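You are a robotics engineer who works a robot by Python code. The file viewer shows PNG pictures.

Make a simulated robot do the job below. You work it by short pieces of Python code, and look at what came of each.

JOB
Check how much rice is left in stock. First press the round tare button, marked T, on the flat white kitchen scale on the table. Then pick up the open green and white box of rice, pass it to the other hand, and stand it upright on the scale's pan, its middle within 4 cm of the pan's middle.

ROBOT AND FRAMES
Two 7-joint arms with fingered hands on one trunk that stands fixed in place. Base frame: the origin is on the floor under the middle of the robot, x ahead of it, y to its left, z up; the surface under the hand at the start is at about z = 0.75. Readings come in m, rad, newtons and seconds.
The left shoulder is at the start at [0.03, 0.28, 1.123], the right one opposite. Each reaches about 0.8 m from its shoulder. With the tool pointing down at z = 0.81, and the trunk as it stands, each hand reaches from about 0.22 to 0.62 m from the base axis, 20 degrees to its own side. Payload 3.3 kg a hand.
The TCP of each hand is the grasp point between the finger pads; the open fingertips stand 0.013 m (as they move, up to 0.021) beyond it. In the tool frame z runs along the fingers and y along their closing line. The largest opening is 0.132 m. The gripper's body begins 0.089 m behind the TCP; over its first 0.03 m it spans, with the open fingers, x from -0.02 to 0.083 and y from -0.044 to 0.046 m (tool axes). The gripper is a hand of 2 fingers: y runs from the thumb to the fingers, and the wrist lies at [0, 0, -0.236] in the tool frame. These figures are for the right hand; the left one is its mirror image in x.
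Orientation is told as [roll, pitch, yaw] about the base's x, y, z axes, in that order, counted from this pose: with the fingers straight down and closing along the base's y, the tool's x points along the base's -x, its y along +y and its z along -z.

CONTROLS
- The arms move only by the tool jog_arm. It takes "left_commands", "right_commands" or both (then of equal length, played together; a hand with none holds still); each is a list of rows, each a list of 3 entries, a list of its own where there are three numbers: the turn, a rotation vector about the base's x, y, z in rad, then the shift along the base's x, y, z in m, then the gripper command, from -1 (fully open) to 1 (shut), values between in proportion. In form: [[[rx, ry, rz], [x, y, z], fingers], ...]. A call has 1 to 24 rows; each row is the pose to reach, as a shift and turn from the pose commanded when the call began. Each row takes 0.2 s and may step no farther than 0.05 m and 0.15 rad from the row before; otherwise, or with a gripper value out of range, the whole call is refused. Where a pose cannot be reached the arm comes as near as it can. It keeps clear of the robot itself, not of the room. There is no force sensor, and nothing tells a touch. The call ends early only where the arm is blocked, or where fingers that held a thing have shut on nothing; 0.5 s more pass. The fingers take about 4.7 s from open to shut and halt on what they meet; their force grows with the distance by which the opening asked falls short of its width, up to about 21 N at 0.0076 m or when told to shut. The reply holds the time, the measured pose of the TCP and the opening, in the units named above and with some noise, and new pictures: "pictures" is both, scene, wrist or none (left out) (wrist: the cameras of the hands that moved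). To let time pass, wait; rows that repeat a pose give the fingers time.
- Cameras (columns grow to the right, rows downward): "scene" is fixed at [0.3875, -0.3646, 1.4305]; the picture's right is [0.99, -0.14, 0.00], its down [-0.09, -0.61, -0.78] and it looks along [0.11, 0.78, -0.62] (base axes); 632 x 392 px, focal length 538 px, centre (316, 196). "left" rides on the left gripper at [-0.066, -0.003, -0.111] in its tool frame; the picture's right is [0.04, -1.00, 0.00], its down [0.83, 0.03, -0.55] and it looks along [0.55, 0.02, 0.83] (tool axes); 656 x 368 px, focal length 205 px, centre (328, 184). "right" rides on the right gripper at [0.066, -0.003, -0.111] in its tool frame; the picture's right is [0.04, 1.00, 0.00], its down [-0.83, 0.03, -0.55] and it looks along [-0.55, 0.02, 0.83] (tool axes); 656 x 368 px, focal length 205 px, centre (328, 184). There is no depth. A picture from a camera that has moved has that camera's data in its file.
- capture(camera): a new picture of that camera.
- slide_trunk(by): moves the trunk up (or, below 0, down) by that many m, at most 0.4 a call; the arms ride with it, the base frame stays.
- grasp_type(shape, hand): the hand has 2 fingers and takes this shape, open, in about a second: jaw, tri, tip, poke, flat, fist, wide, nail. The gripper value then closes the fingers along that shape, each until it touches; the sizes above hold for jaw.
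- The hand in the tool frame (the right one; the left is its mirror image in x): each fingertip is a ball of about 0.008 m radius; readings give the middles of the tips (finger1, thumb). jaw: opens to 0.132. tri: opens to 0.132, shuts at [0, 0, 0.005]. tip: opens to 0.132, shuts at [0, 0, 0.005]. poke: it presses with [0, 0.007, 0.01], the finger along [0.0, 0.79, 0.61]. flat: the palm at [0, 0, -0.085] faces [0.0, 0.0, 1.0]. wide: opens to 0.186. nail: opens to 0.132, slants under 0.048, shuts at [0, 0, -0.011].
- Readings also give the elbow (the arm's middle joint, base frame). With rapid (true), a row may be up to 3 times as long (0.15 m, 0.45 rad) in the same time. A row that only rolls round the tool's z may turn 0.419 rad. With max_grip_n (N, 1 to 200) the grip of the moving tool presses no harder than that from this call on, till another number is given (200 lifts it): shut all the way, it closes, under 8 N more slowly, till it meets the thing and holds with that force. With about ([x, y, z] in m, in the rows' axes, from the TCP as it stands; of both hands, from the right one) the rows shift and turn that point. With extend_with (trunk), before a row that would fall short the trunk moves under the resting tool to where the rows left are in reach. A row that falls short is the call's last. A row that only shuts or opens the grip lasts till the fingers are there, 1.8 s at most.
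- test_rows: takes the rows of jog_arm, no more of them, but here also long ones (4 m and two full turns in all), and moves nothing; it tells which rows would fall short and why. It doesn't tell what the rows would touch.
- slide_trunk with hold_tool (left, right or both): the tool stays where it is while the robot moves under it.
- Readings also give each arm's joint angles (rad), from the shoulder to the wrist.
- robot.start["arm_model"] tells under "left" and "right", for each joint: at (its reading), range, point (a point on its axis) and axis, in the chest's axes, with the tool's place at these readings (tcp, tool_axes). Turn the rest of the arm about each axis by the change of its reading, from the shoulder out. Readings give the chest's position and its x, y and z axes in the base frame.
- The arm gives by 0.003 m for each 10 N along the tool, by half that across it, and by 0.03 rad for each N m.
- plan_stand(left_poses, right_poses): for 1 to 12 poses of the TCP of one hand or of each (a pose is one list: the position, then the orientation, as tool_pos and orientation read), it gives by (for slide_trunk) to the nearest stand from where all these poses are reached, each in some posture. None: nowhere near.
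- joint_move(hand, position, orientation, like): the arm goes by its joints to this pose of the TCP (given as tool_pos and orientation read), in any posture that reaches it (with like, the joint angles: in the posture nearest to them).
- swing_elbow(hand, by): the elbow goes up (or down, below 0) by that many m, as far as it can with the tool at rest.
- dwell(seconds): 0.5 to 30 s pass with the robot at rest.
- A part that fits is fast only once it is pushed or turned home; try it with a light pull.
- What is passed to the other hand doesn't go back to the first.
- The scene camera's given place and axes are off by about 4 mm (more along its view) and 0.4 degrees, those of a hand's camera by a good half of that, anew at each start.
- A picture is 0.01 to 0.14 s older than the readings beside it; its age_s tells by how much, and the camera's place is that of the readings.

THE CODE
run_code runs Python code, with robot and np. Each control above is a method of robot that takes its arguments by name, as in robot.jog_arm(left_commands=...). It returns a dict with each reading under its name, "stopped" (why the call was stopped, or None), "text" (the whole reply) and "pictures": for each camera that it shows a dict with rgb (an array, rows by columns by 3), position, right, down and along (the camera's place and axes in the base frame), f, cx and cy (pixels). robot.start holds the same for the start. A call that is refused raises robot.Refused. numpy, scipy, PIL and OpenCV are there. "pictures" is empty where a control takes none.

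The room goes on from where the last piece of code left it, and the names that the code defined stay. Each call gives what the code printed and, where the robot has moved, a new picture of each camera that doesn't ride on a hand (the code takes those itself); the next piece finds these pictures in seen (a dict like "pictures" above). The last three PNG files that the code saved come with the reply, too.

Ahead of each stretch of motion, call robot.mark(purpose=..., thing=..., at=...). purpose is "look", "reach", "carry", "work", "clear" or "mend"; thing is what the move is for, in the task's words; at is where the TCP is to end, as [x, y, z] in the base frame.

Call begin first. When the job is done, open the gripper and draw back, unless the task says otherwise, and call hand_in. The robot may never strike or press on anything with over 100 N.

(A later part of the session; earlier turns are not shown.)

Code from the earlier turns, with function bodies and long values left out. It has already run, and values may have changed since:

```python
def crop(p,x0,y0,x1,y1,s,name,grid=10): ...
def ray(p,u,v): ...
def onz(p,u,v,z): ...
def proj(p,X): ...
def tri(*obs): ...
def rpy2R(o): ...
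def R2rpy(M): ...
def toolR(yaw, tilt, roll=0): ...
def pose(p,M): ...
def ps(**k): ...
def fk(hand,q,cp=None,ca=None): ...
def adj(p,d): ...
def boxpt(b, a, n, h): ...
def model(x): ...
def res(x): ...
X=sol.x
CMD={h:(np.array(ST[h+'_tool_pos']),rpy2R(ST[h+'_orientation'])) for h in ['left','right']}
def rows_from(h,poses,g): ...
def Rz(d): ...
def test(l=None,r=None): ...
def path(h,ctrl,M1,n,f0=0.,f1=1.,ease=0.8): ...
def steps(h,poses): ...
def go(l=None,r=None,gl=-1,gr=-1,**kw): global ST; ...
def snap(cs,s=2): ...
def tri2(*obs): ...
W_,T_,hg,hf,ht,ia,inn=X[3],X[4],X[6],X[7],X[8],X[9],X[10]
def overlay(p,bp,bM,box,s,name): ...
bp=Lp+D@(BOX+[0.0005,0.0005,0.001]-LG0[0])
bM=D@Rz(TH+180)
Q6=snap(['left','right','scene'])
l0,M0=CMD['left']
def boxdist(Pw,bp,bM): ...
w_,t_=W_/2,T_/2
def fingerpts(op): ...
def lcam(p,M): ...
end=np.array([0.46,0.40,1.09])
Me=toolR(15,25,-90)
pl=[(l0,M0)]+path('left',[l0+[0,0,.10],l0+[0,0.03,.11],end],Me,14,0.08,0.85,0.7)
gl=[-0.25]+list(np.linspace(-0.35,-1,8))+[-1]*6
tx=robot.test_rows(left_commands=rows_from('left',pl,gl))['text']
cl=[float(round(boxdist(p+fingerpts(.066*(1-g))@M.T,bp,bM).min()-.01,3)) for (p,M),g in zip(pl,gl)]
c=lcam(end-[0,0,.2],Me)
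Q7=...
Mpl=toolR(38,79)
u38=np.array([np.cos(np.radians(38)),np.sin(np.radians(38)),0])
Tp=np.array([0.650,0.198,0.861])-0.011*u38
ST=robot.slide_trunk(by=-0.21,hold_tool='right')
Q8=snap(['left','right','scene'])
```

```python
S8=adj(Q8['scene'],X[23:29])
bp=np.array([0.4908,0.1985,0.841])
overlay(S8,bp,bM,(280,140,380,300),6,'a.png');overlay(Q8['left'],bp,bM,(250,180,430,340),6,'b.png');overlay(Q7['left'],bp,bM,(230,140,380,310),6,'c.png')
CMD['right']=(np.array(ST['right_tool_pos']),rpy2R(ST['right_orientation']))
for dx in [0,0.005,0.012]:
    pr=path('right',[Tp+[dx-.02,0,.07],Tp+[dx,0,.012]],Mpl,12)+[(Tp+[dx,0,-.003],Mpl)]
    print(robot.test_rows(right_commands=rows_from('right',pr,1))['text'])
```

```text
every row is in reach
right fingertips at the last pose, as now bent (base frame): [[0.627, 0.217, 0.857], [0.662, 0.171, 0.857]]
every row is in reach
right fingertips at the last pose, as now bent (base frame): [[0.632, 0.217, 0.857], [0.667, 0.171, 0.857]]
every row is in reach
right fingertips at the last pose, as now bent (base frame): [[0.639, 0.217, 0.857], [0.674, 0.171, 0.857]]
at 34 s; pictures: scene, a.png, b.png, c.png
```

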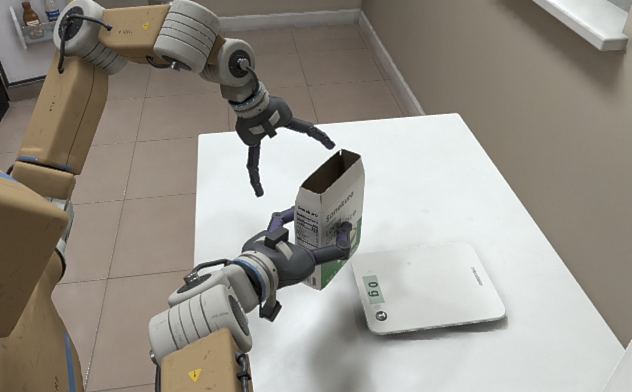

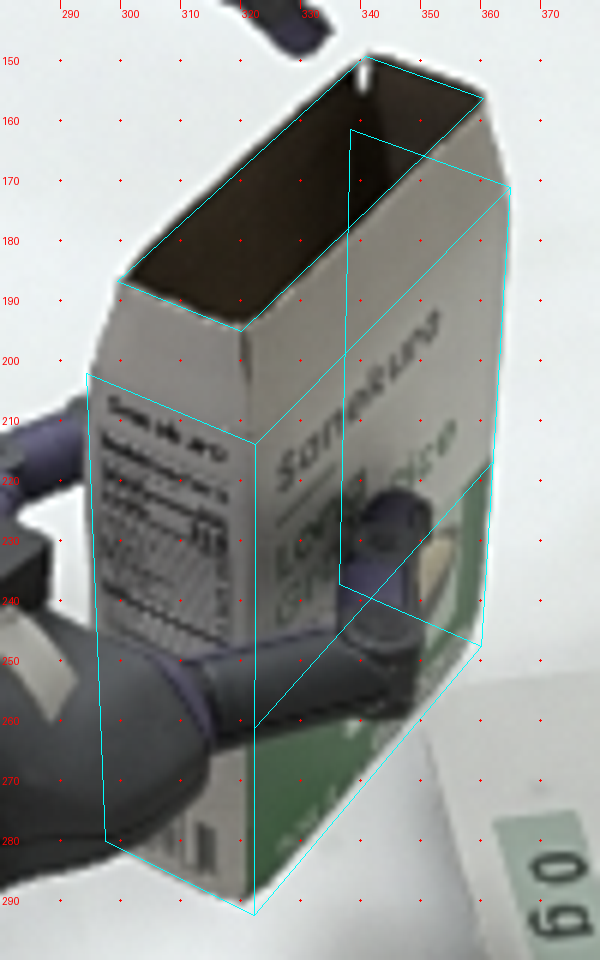

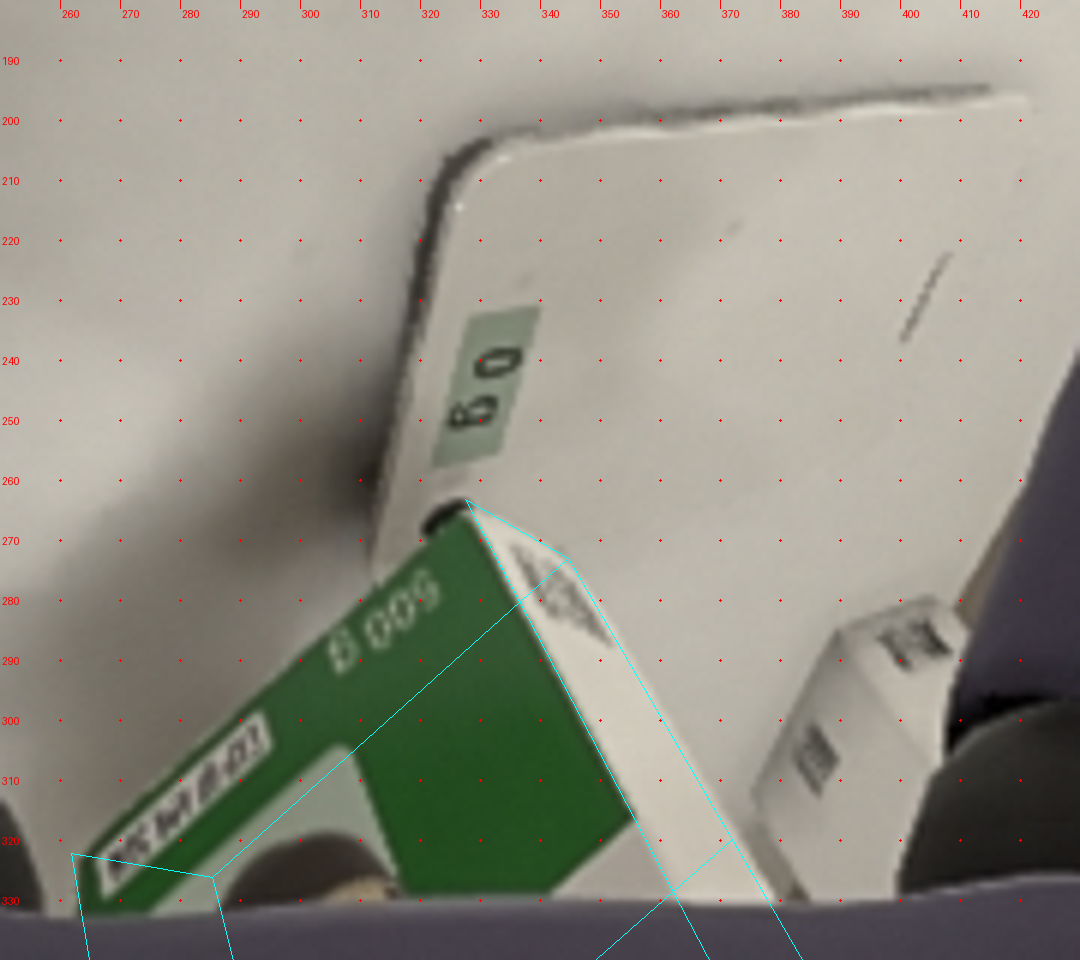

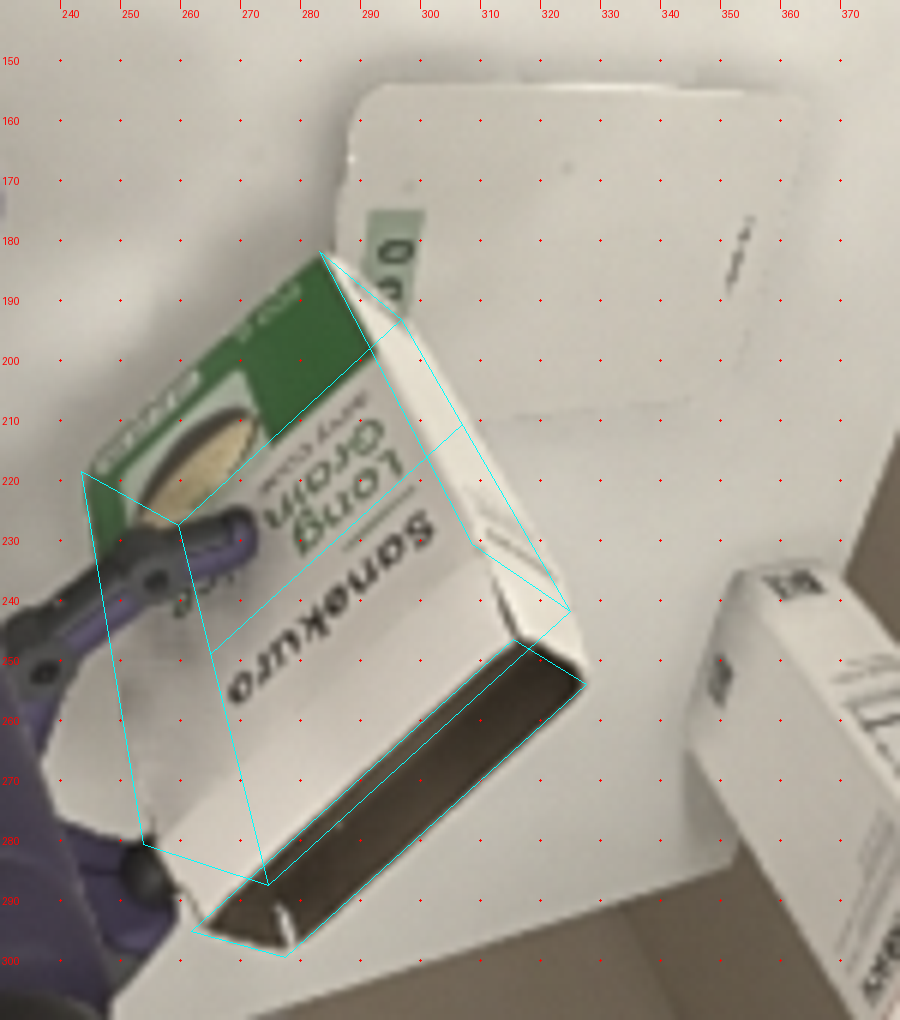

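```python
r0,Mr0=CMD['right']
relp=Mr0.T@(np.array([0.4905,0.199,0.8415])-r0);relM=Mr0.T@bM
Mpl=Rz(-9)@Mr0
Tp=np.array([0.654,0.199,0.770])-Mpl@relp;print(Tp)
robot.mark(purpose='carry',thing='box of rice',at=[float(v) for v in Tp])
pr=path('right',[Tp+[-.05,0,.07],Tp+[0,0,.06],Tp+[0,0,.008]],Mpl,14,0,.85,0.9)
go(r=pr,gr=1)
Q9=snap(['right','left','scene'])
Rp,RM=np.array(ST['right_tool_pos']),rpy2R(ST['right_orientation'])
bp9,bM9=Rp+RM@relp,RM@relM;print(bp9,bM9)
overlay(adj(Q9['scene'],X[23:29]),bp9,bM9,(330,160,530,350),5,'a.png');overlay(Q9['left'],bp9,bM9,(290,180,470,340),6,'b.png')
```

```text
[0.6455 0.1909 0.8615]
time: 37.2
left_tool_pos: [0.4601, 0.3981, 0.8821]
left_orientation: [-0.43, 0.0, 1.833]
left_gripper_width: 0.1316
left_shape: jaw
left_fingertips: [[-0.0003, 0.074, 0.0059], [0.0002, -0.0742, 0.0049]]
left_joint angles: [2.918, 0.791, -2.217, 1.81, -1.466, 0.387, -0.469]
left_elbow: [0.1662, 0.4697, 1.1054]
right_tool_pos: [0.6445, 0.191, 0.8689]
right_orientation: [-0.003, -1.378, 0.69]
right_gripper_width: 0.0419
right_shape: jaw
right_fingertips: [[0.0005, 0.029, 0.005], [-0.0003, -0.0286, 0.0038]]
right_joint angles: [1.892, -0.199, -1.686, 1.025, -0.26, -0.482, 0.307]
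right_elbow: [0.339, -0.1971, 0.9449]
right joints allow a turn about the tool's z of: [1.92, -0.698]
trunk travel left (down, up): [-0.195, 0.566]
chest position: [0.0438, 0.0015, 0.9146]
chest axes: [[0.9805, -0.0004, -0.1966], [0.0, 1.0, -0.002], [0.1966, 0.002, 0.9805]]
stopped None
[0.6528 0.1988 0.7774] [[ 0.7695 -0.6387  0.0011]
 [ 0.6387  0.7694  0.0034]
 [-0.003  -0.0019  1.    ]]
at 37 s; pictures: scene, scene.png, a.png, b.png
```

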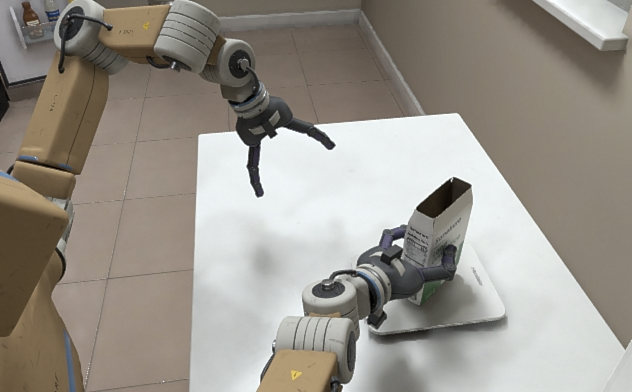

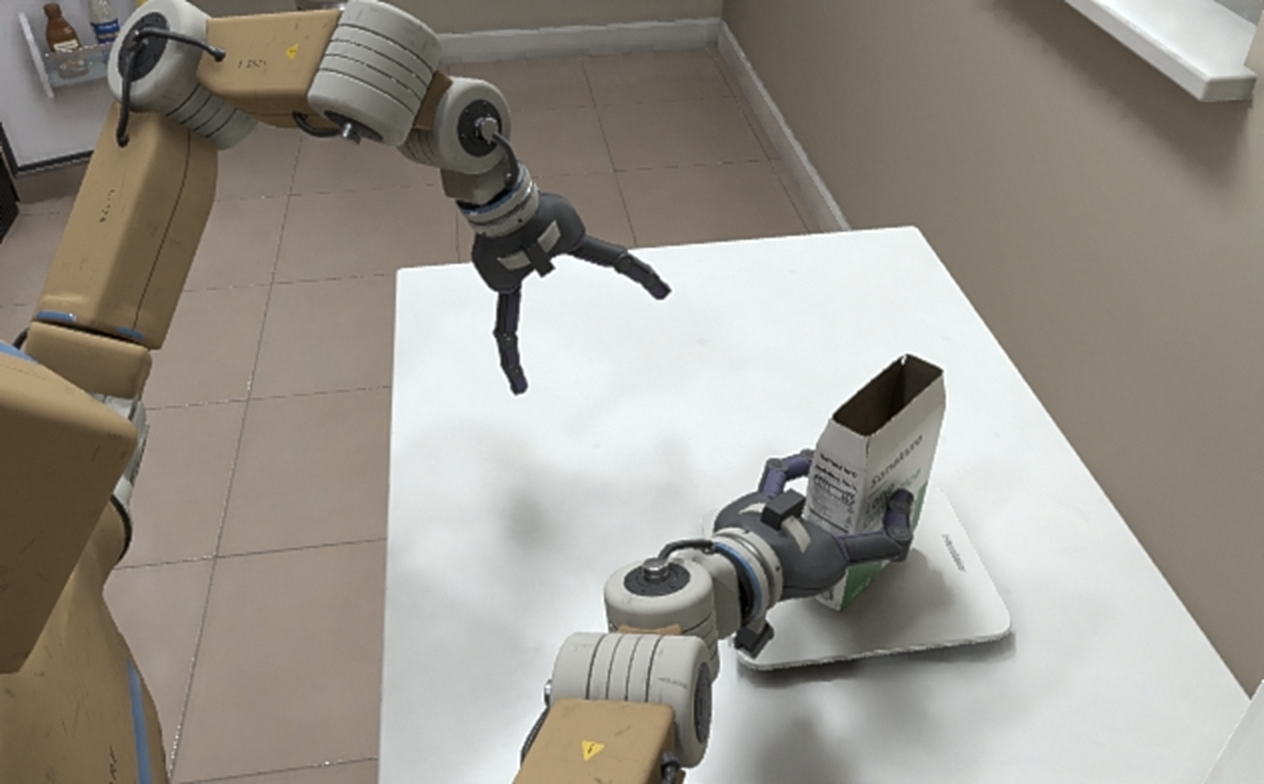

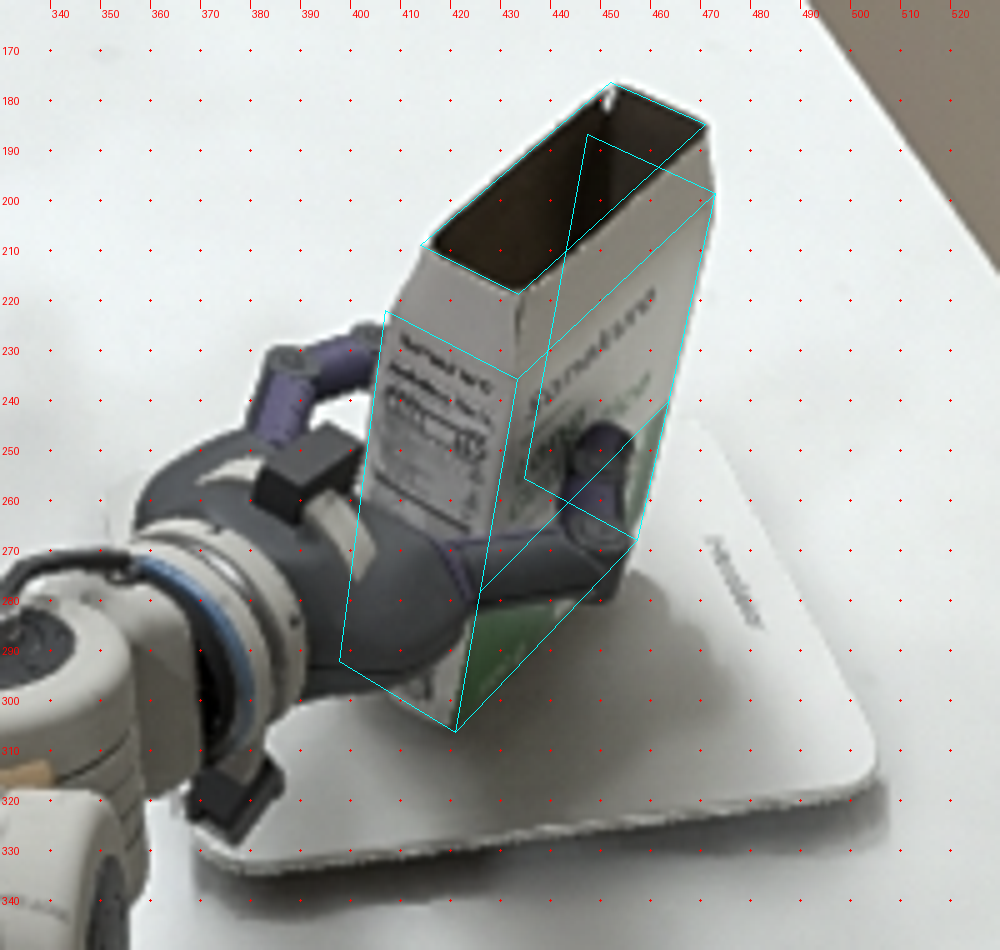

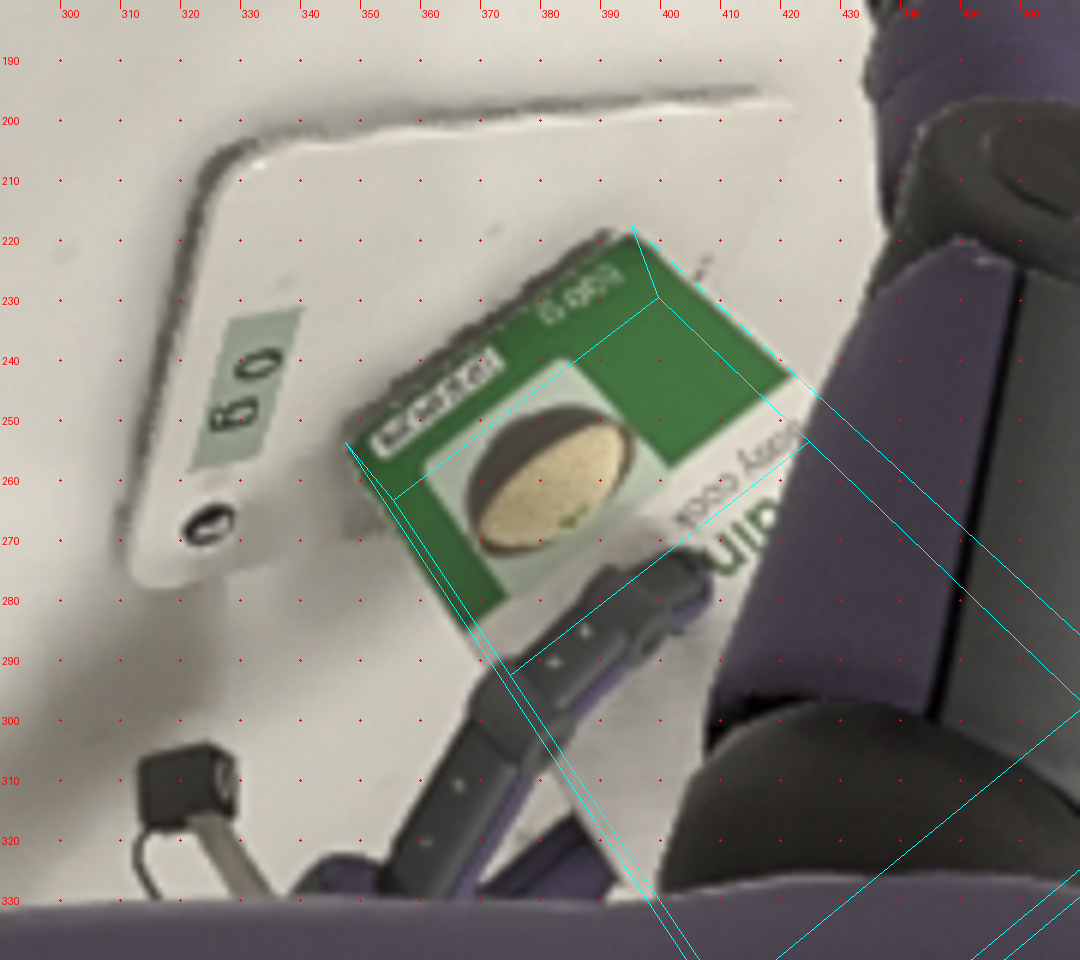

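```python
p0=CMD['right'][0]
go(r=[(p0-[0,0,d],Mpl) for d in [.003,.0055,.0073,.0085]],gr=1)
Q10=snap(['right','left','scene'])
crop(Q10['left'],290,180,470,340,6,'b.png',0)
```

```text
time: 38.4
left_tool_pos: [0.4601, 0.3982, 0.8819]
left_orientation: [-0.43, 0.0, 1.833]
left_gripper_width: 0.1316
left_shape: jaw
left_fingertips: [[-0.0003, 0.074, 0.0059], [0.0002, -0.0742, 0.0049]]
left_joint angles: [2.918, 0.791, -2.217, 1.81, -1.466, 0.387, -0.469]
left_elbow: [0.1662, 0.4697, 1.1054]
right_tool_pos: [0.6459, 0.1925, 0.8609]
right_orientation: [-0.001, -1.379, 0.683]
right_gripper_width: 0.0419
right_shape: jaw
right_fingertips: [[0.0005, 0.029, 0.005], [-0.0003, -0.0286, 0.0038]]
right_joint angles: [1.874, -0.204, -1.698, 1.018, -0.237, -0.482, 0.297]
right_elbow: [0.3379, -0.1938, 0.9386]
right joints allow a turn about the tool's z of: [1.92, -0.524]
trunk travel left (down, up): [-0.195, 0.566]
chest position: [0.0438, 0.0016, 0.9146]
chest axes: [[0.9805, -0.0004, -0.1966], [0.0, 1.0, -0.0021], [0.1966, 0.002, 0.9805]]
stopped None
at 38 s; pictures: scene, left.png, scene.png, b.png
```

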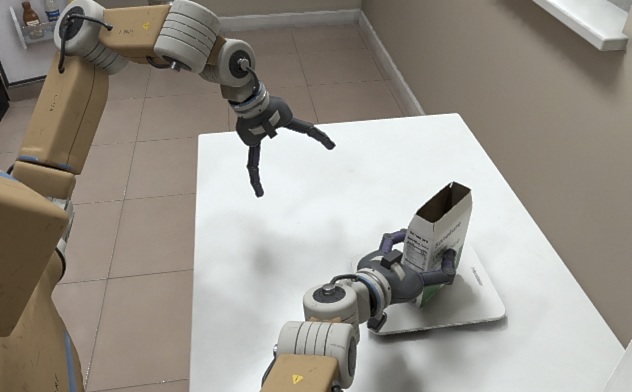

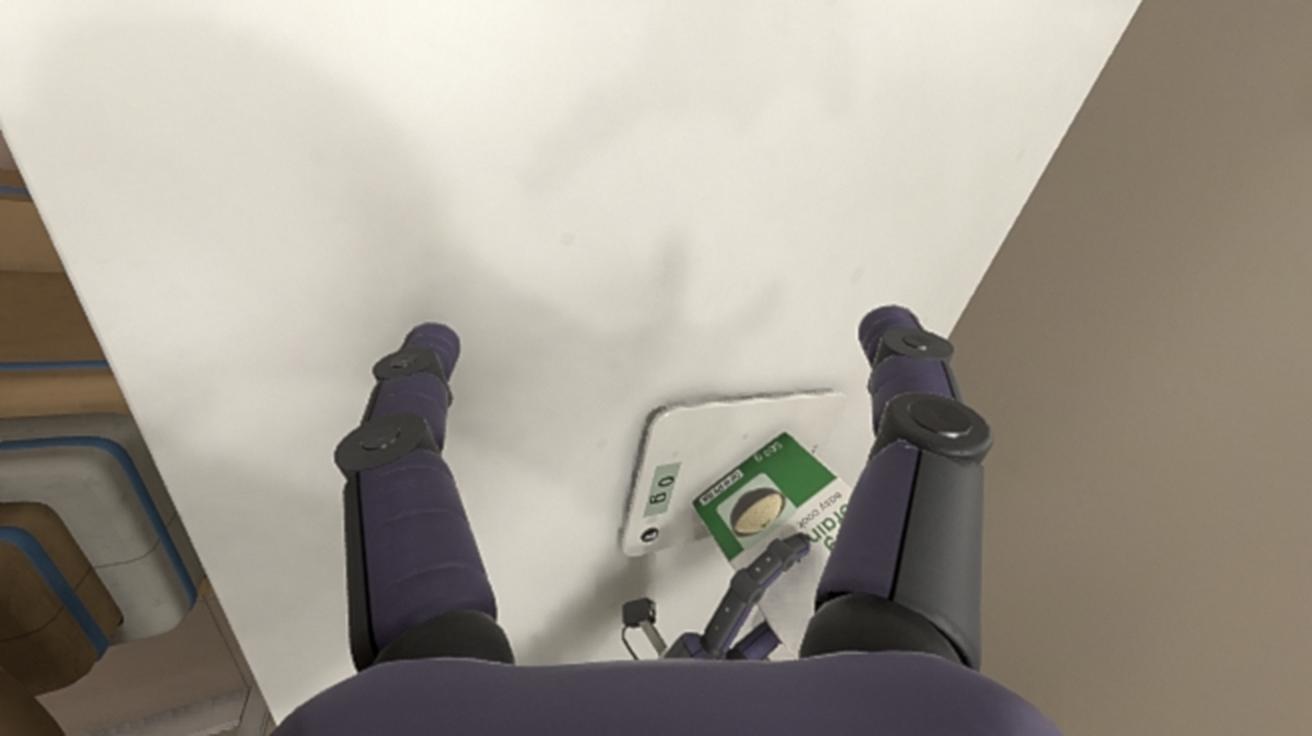

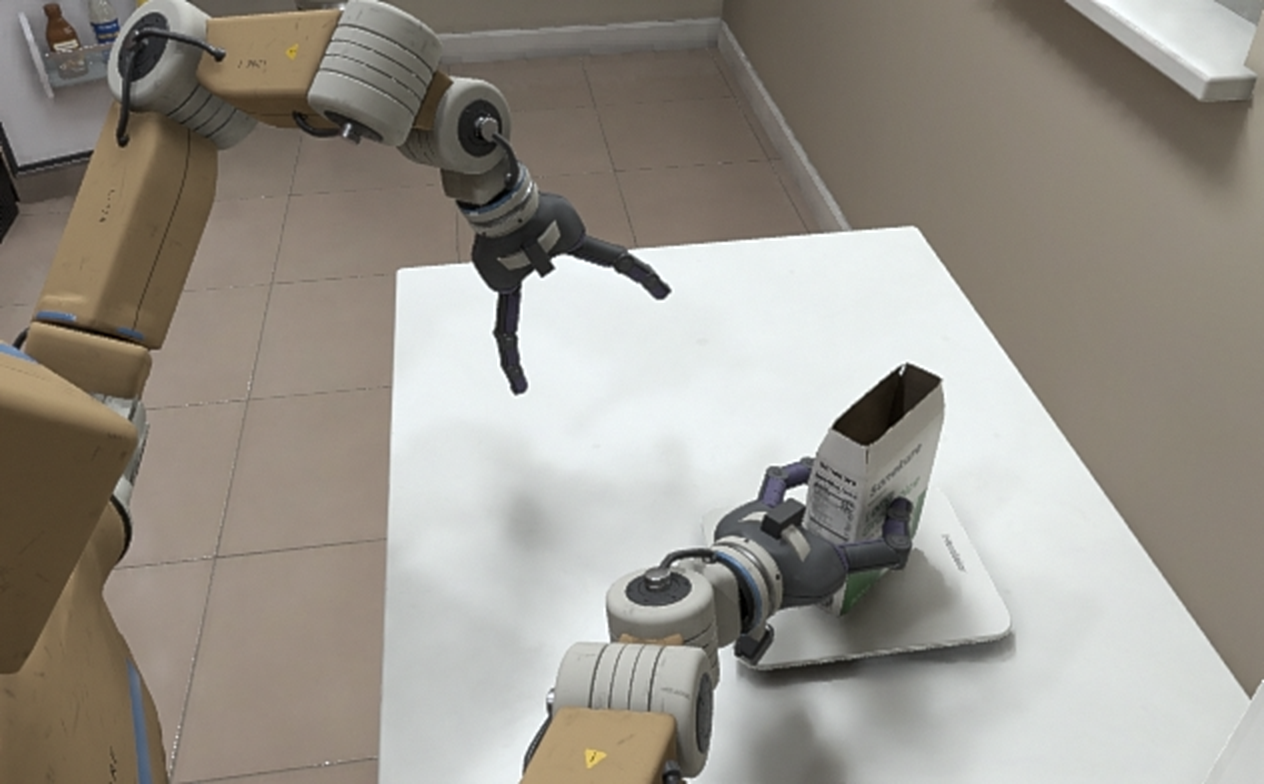

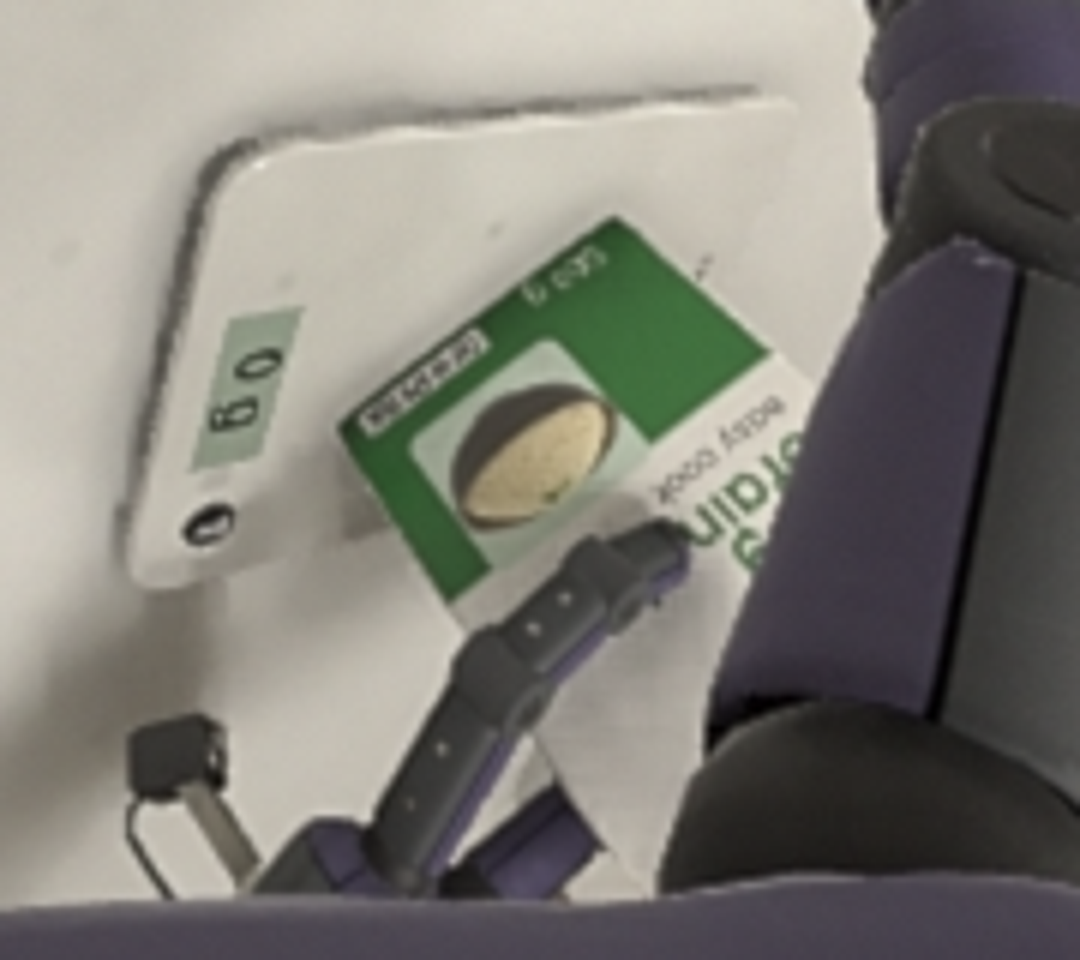

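```python
import cv2
def sh(a,b,box):
    x0,y0,x1,y1=box
    f=lambda p:cv2.cvtColor(p['rgb'],cv2.COLOR_RGB2GRAY)[y0:y1,x0:x1].astype(np.float32)
    W=np.eye(2,3,dtype=np.float32);cc,W=cv2.findTransformECC(f(a),f(b),W,cv2.MOTION_TRANSLATION);return W[:,2]
for A,B in [(Q6,Q7),(Q8,Q9),(Q9,Q10)]:
    print([sh(A['right'],B['right'],b) for b in [(285,2,400,40),(285,125,390,200),(290,230,360,285)]])
Rp,RM=np.array(ST['right_tool_pos']),rpy2R(ST['right_orientation']);print(Rp+RM@relp)
```

```text
[array([0.2206, 0.7613], dtype=float32), array([0.0312, 1.0454], dtype=float32), array([-0.1588,  0.1247], dtype=float32)]
[array([-0.0161, -0.3123], dtype=float32), array([ 0.335 , -0.0155], dtype=float32), array([-2.4936, -0.1455], dtype=float32)]
[array([0.0122, 0.1254], dtype=float32), array([-0.0297,  0.1794], dtype=float32), array([0.0422, 0.0436], dtype=float32)]
[0.6543 0.2004 0.7694]
at 38 s; pictures: none, as the robot has not moved
```

```python
p0=CMD['right'][0];p1=p0-[0,0,.0015]
ub=Mpl[:,2].copy();ub[2]=0;ub/=np.linalg.norm(ub)
endr=p1-0.17*ub+[0,0,.06]
pr=[(p1,Mpl),(p1,Mpl)]+path('right',[p1-0.09*ub+[0,0,.015],endr],Mpl,11)
gr=[1,-0.25]+list(np.linspace(-0.35,-1,8))+[-1]*3
tx=robot.test_rows(right_commands=rows_from('right',pr,gr))['text'];print(tx)
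if tx.startswith('every row'):
    robot.mark(purpose='clear',thing='box of rice',at=[float(v) for v in endr])
    go(r=pr,gr=gr)
    Q11=snap(['right','left','scene'])
    bpf=np.array([0.6543,0.2,0.7695]);bMf=Rz(39.4)
    overlay(adj(Q11['scene'],X[23:29]),bpf,bMf,(330,160,530,350),5,'a.png');overlay(Q11['left'],bpf,bMf,(290,180,470,340),6,'b.png')
```

```text
every row is in reach
right fingertips at the last pose, as now bent (base frame): [[0.498, 0.11, 0.918], [0.534, 0.064, 0.919]]
time: 42.3
left_tool_pos: [0.4598, 0.3973, 0.8805]
left_orientation: [-0.43, 0.0, 1.835]
left_gripper_width: 0.1316
left_shape: jaw
left_fingertips: [[-0.0003, 0.074, 0.0059], [0.0002, -0.0742, 0.0049]]
left_joint angles: [2.918, 0.791, -2.217, 1.806, -1.466, 0.387, -0.475]
left_elbow: [0.1639, 0.4702, 1.1044]
right_tool_pos: [0.5145, 0.0841, 0.9199]
right_orientation: [0.001, -1.38, 0.685]
right_gripper_width: 0.1319
right_shape: jaw
right_fingertips: [[-0.0006, 0.074, 0.0061], [0.0, -0.0742, 0.0045]]
right_joint angles: [2.039, 0.216, -1.452, 1.97, -0.824, -0.871, 0.796]
right_elbow: [0.3368, -0.3171, 0.9923]
right joints allow a turn about the tool's z of: [3.142, -4.538]
trunk travel left (down, up): [-0.195, 0.566]
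chest position: [0.0435, 0.0009, 0.9139]
chest axes: [[0.9804, -0.0003, -0.1968], [0.0, 1.0, -0.0014], [0.1968, 0.0013, 0.9804]]
stopped None
at 42 s; pictures: scene, scene.png, a.png, b.png
```

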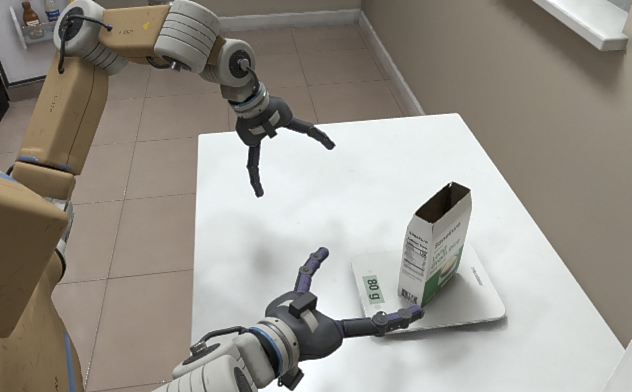

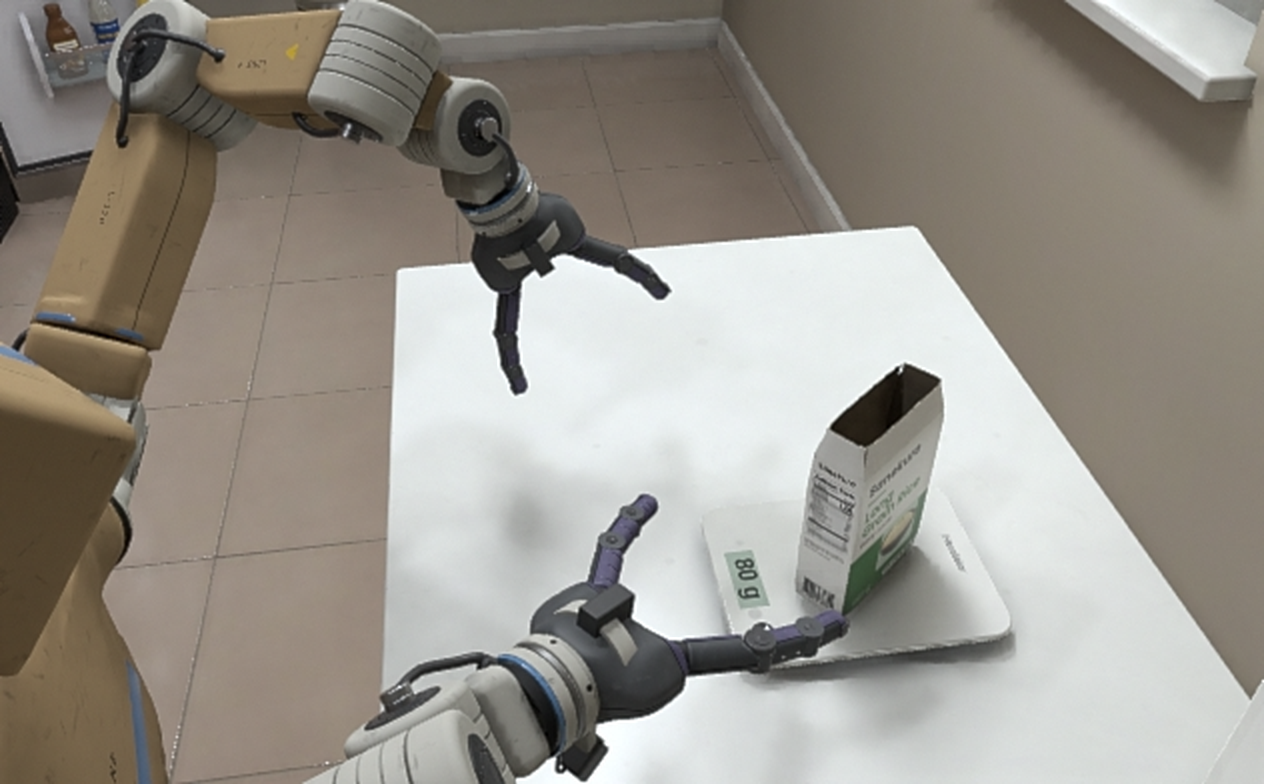

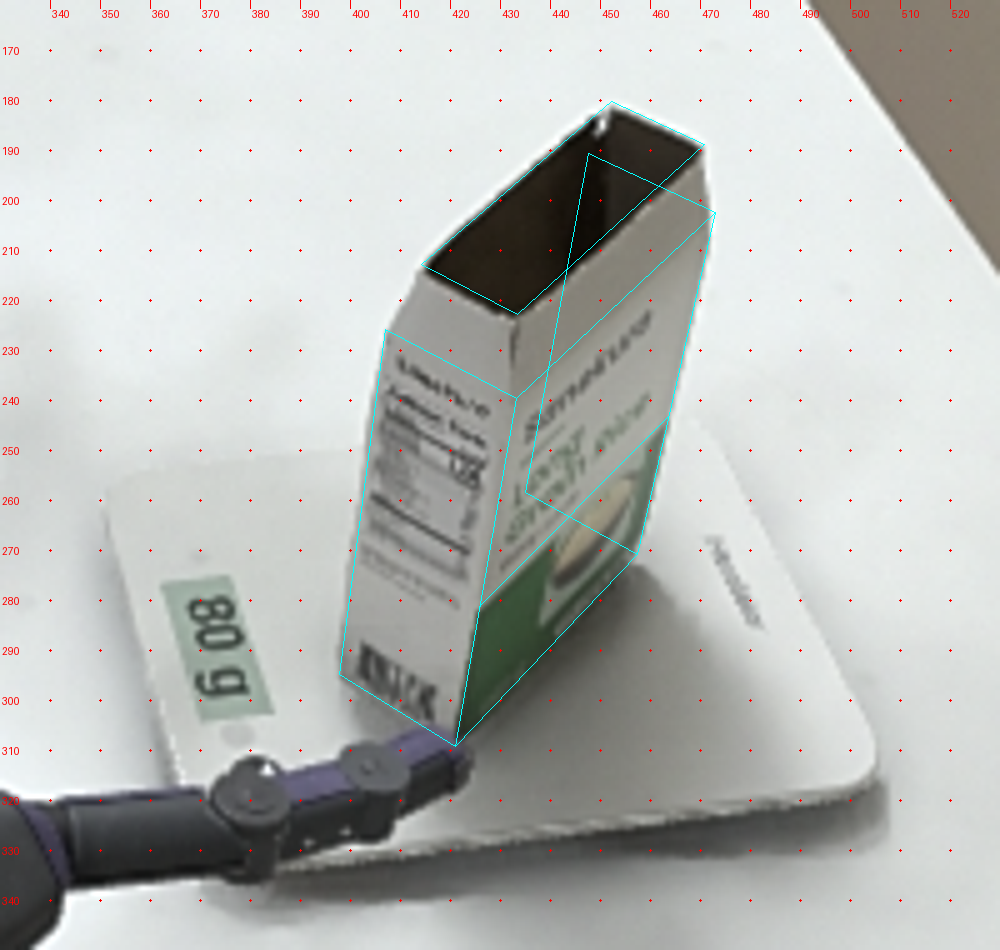

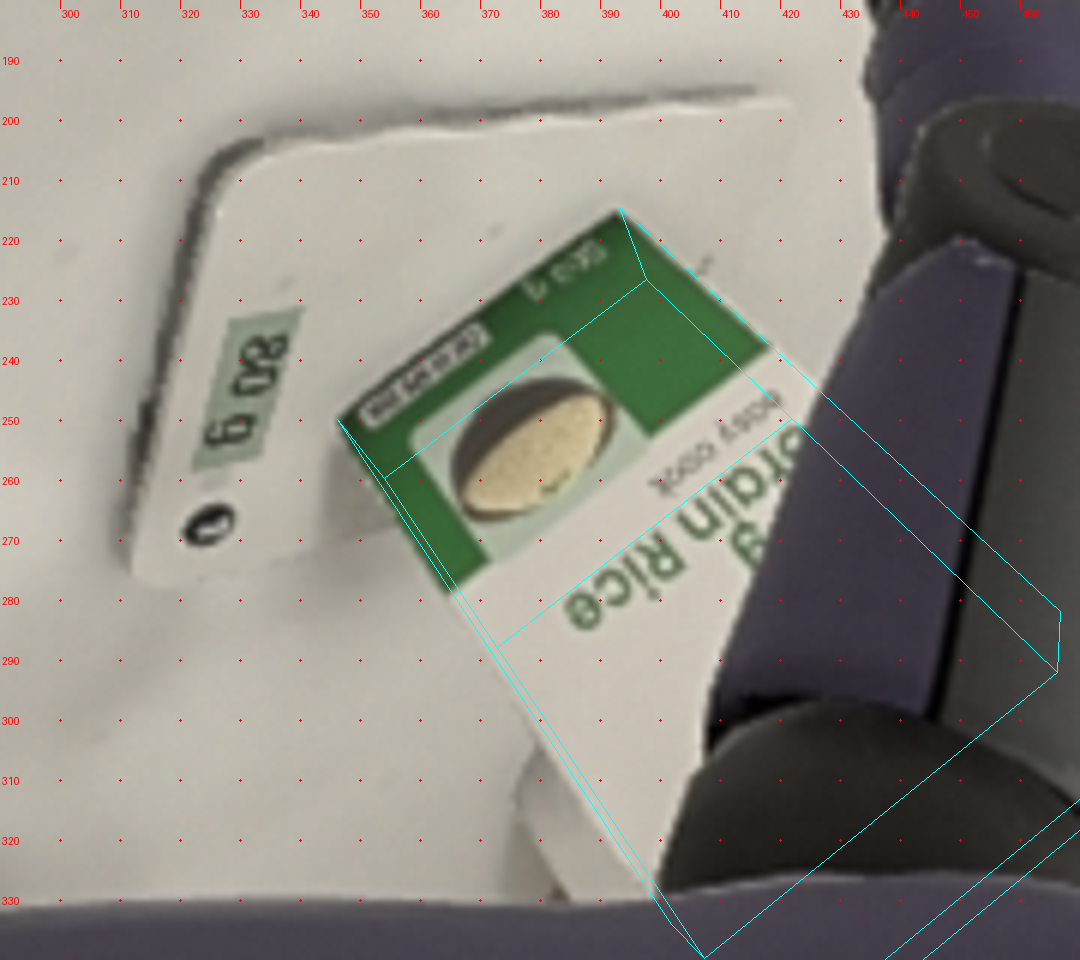

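Request:
hand_in()

```text
Handed in.
```

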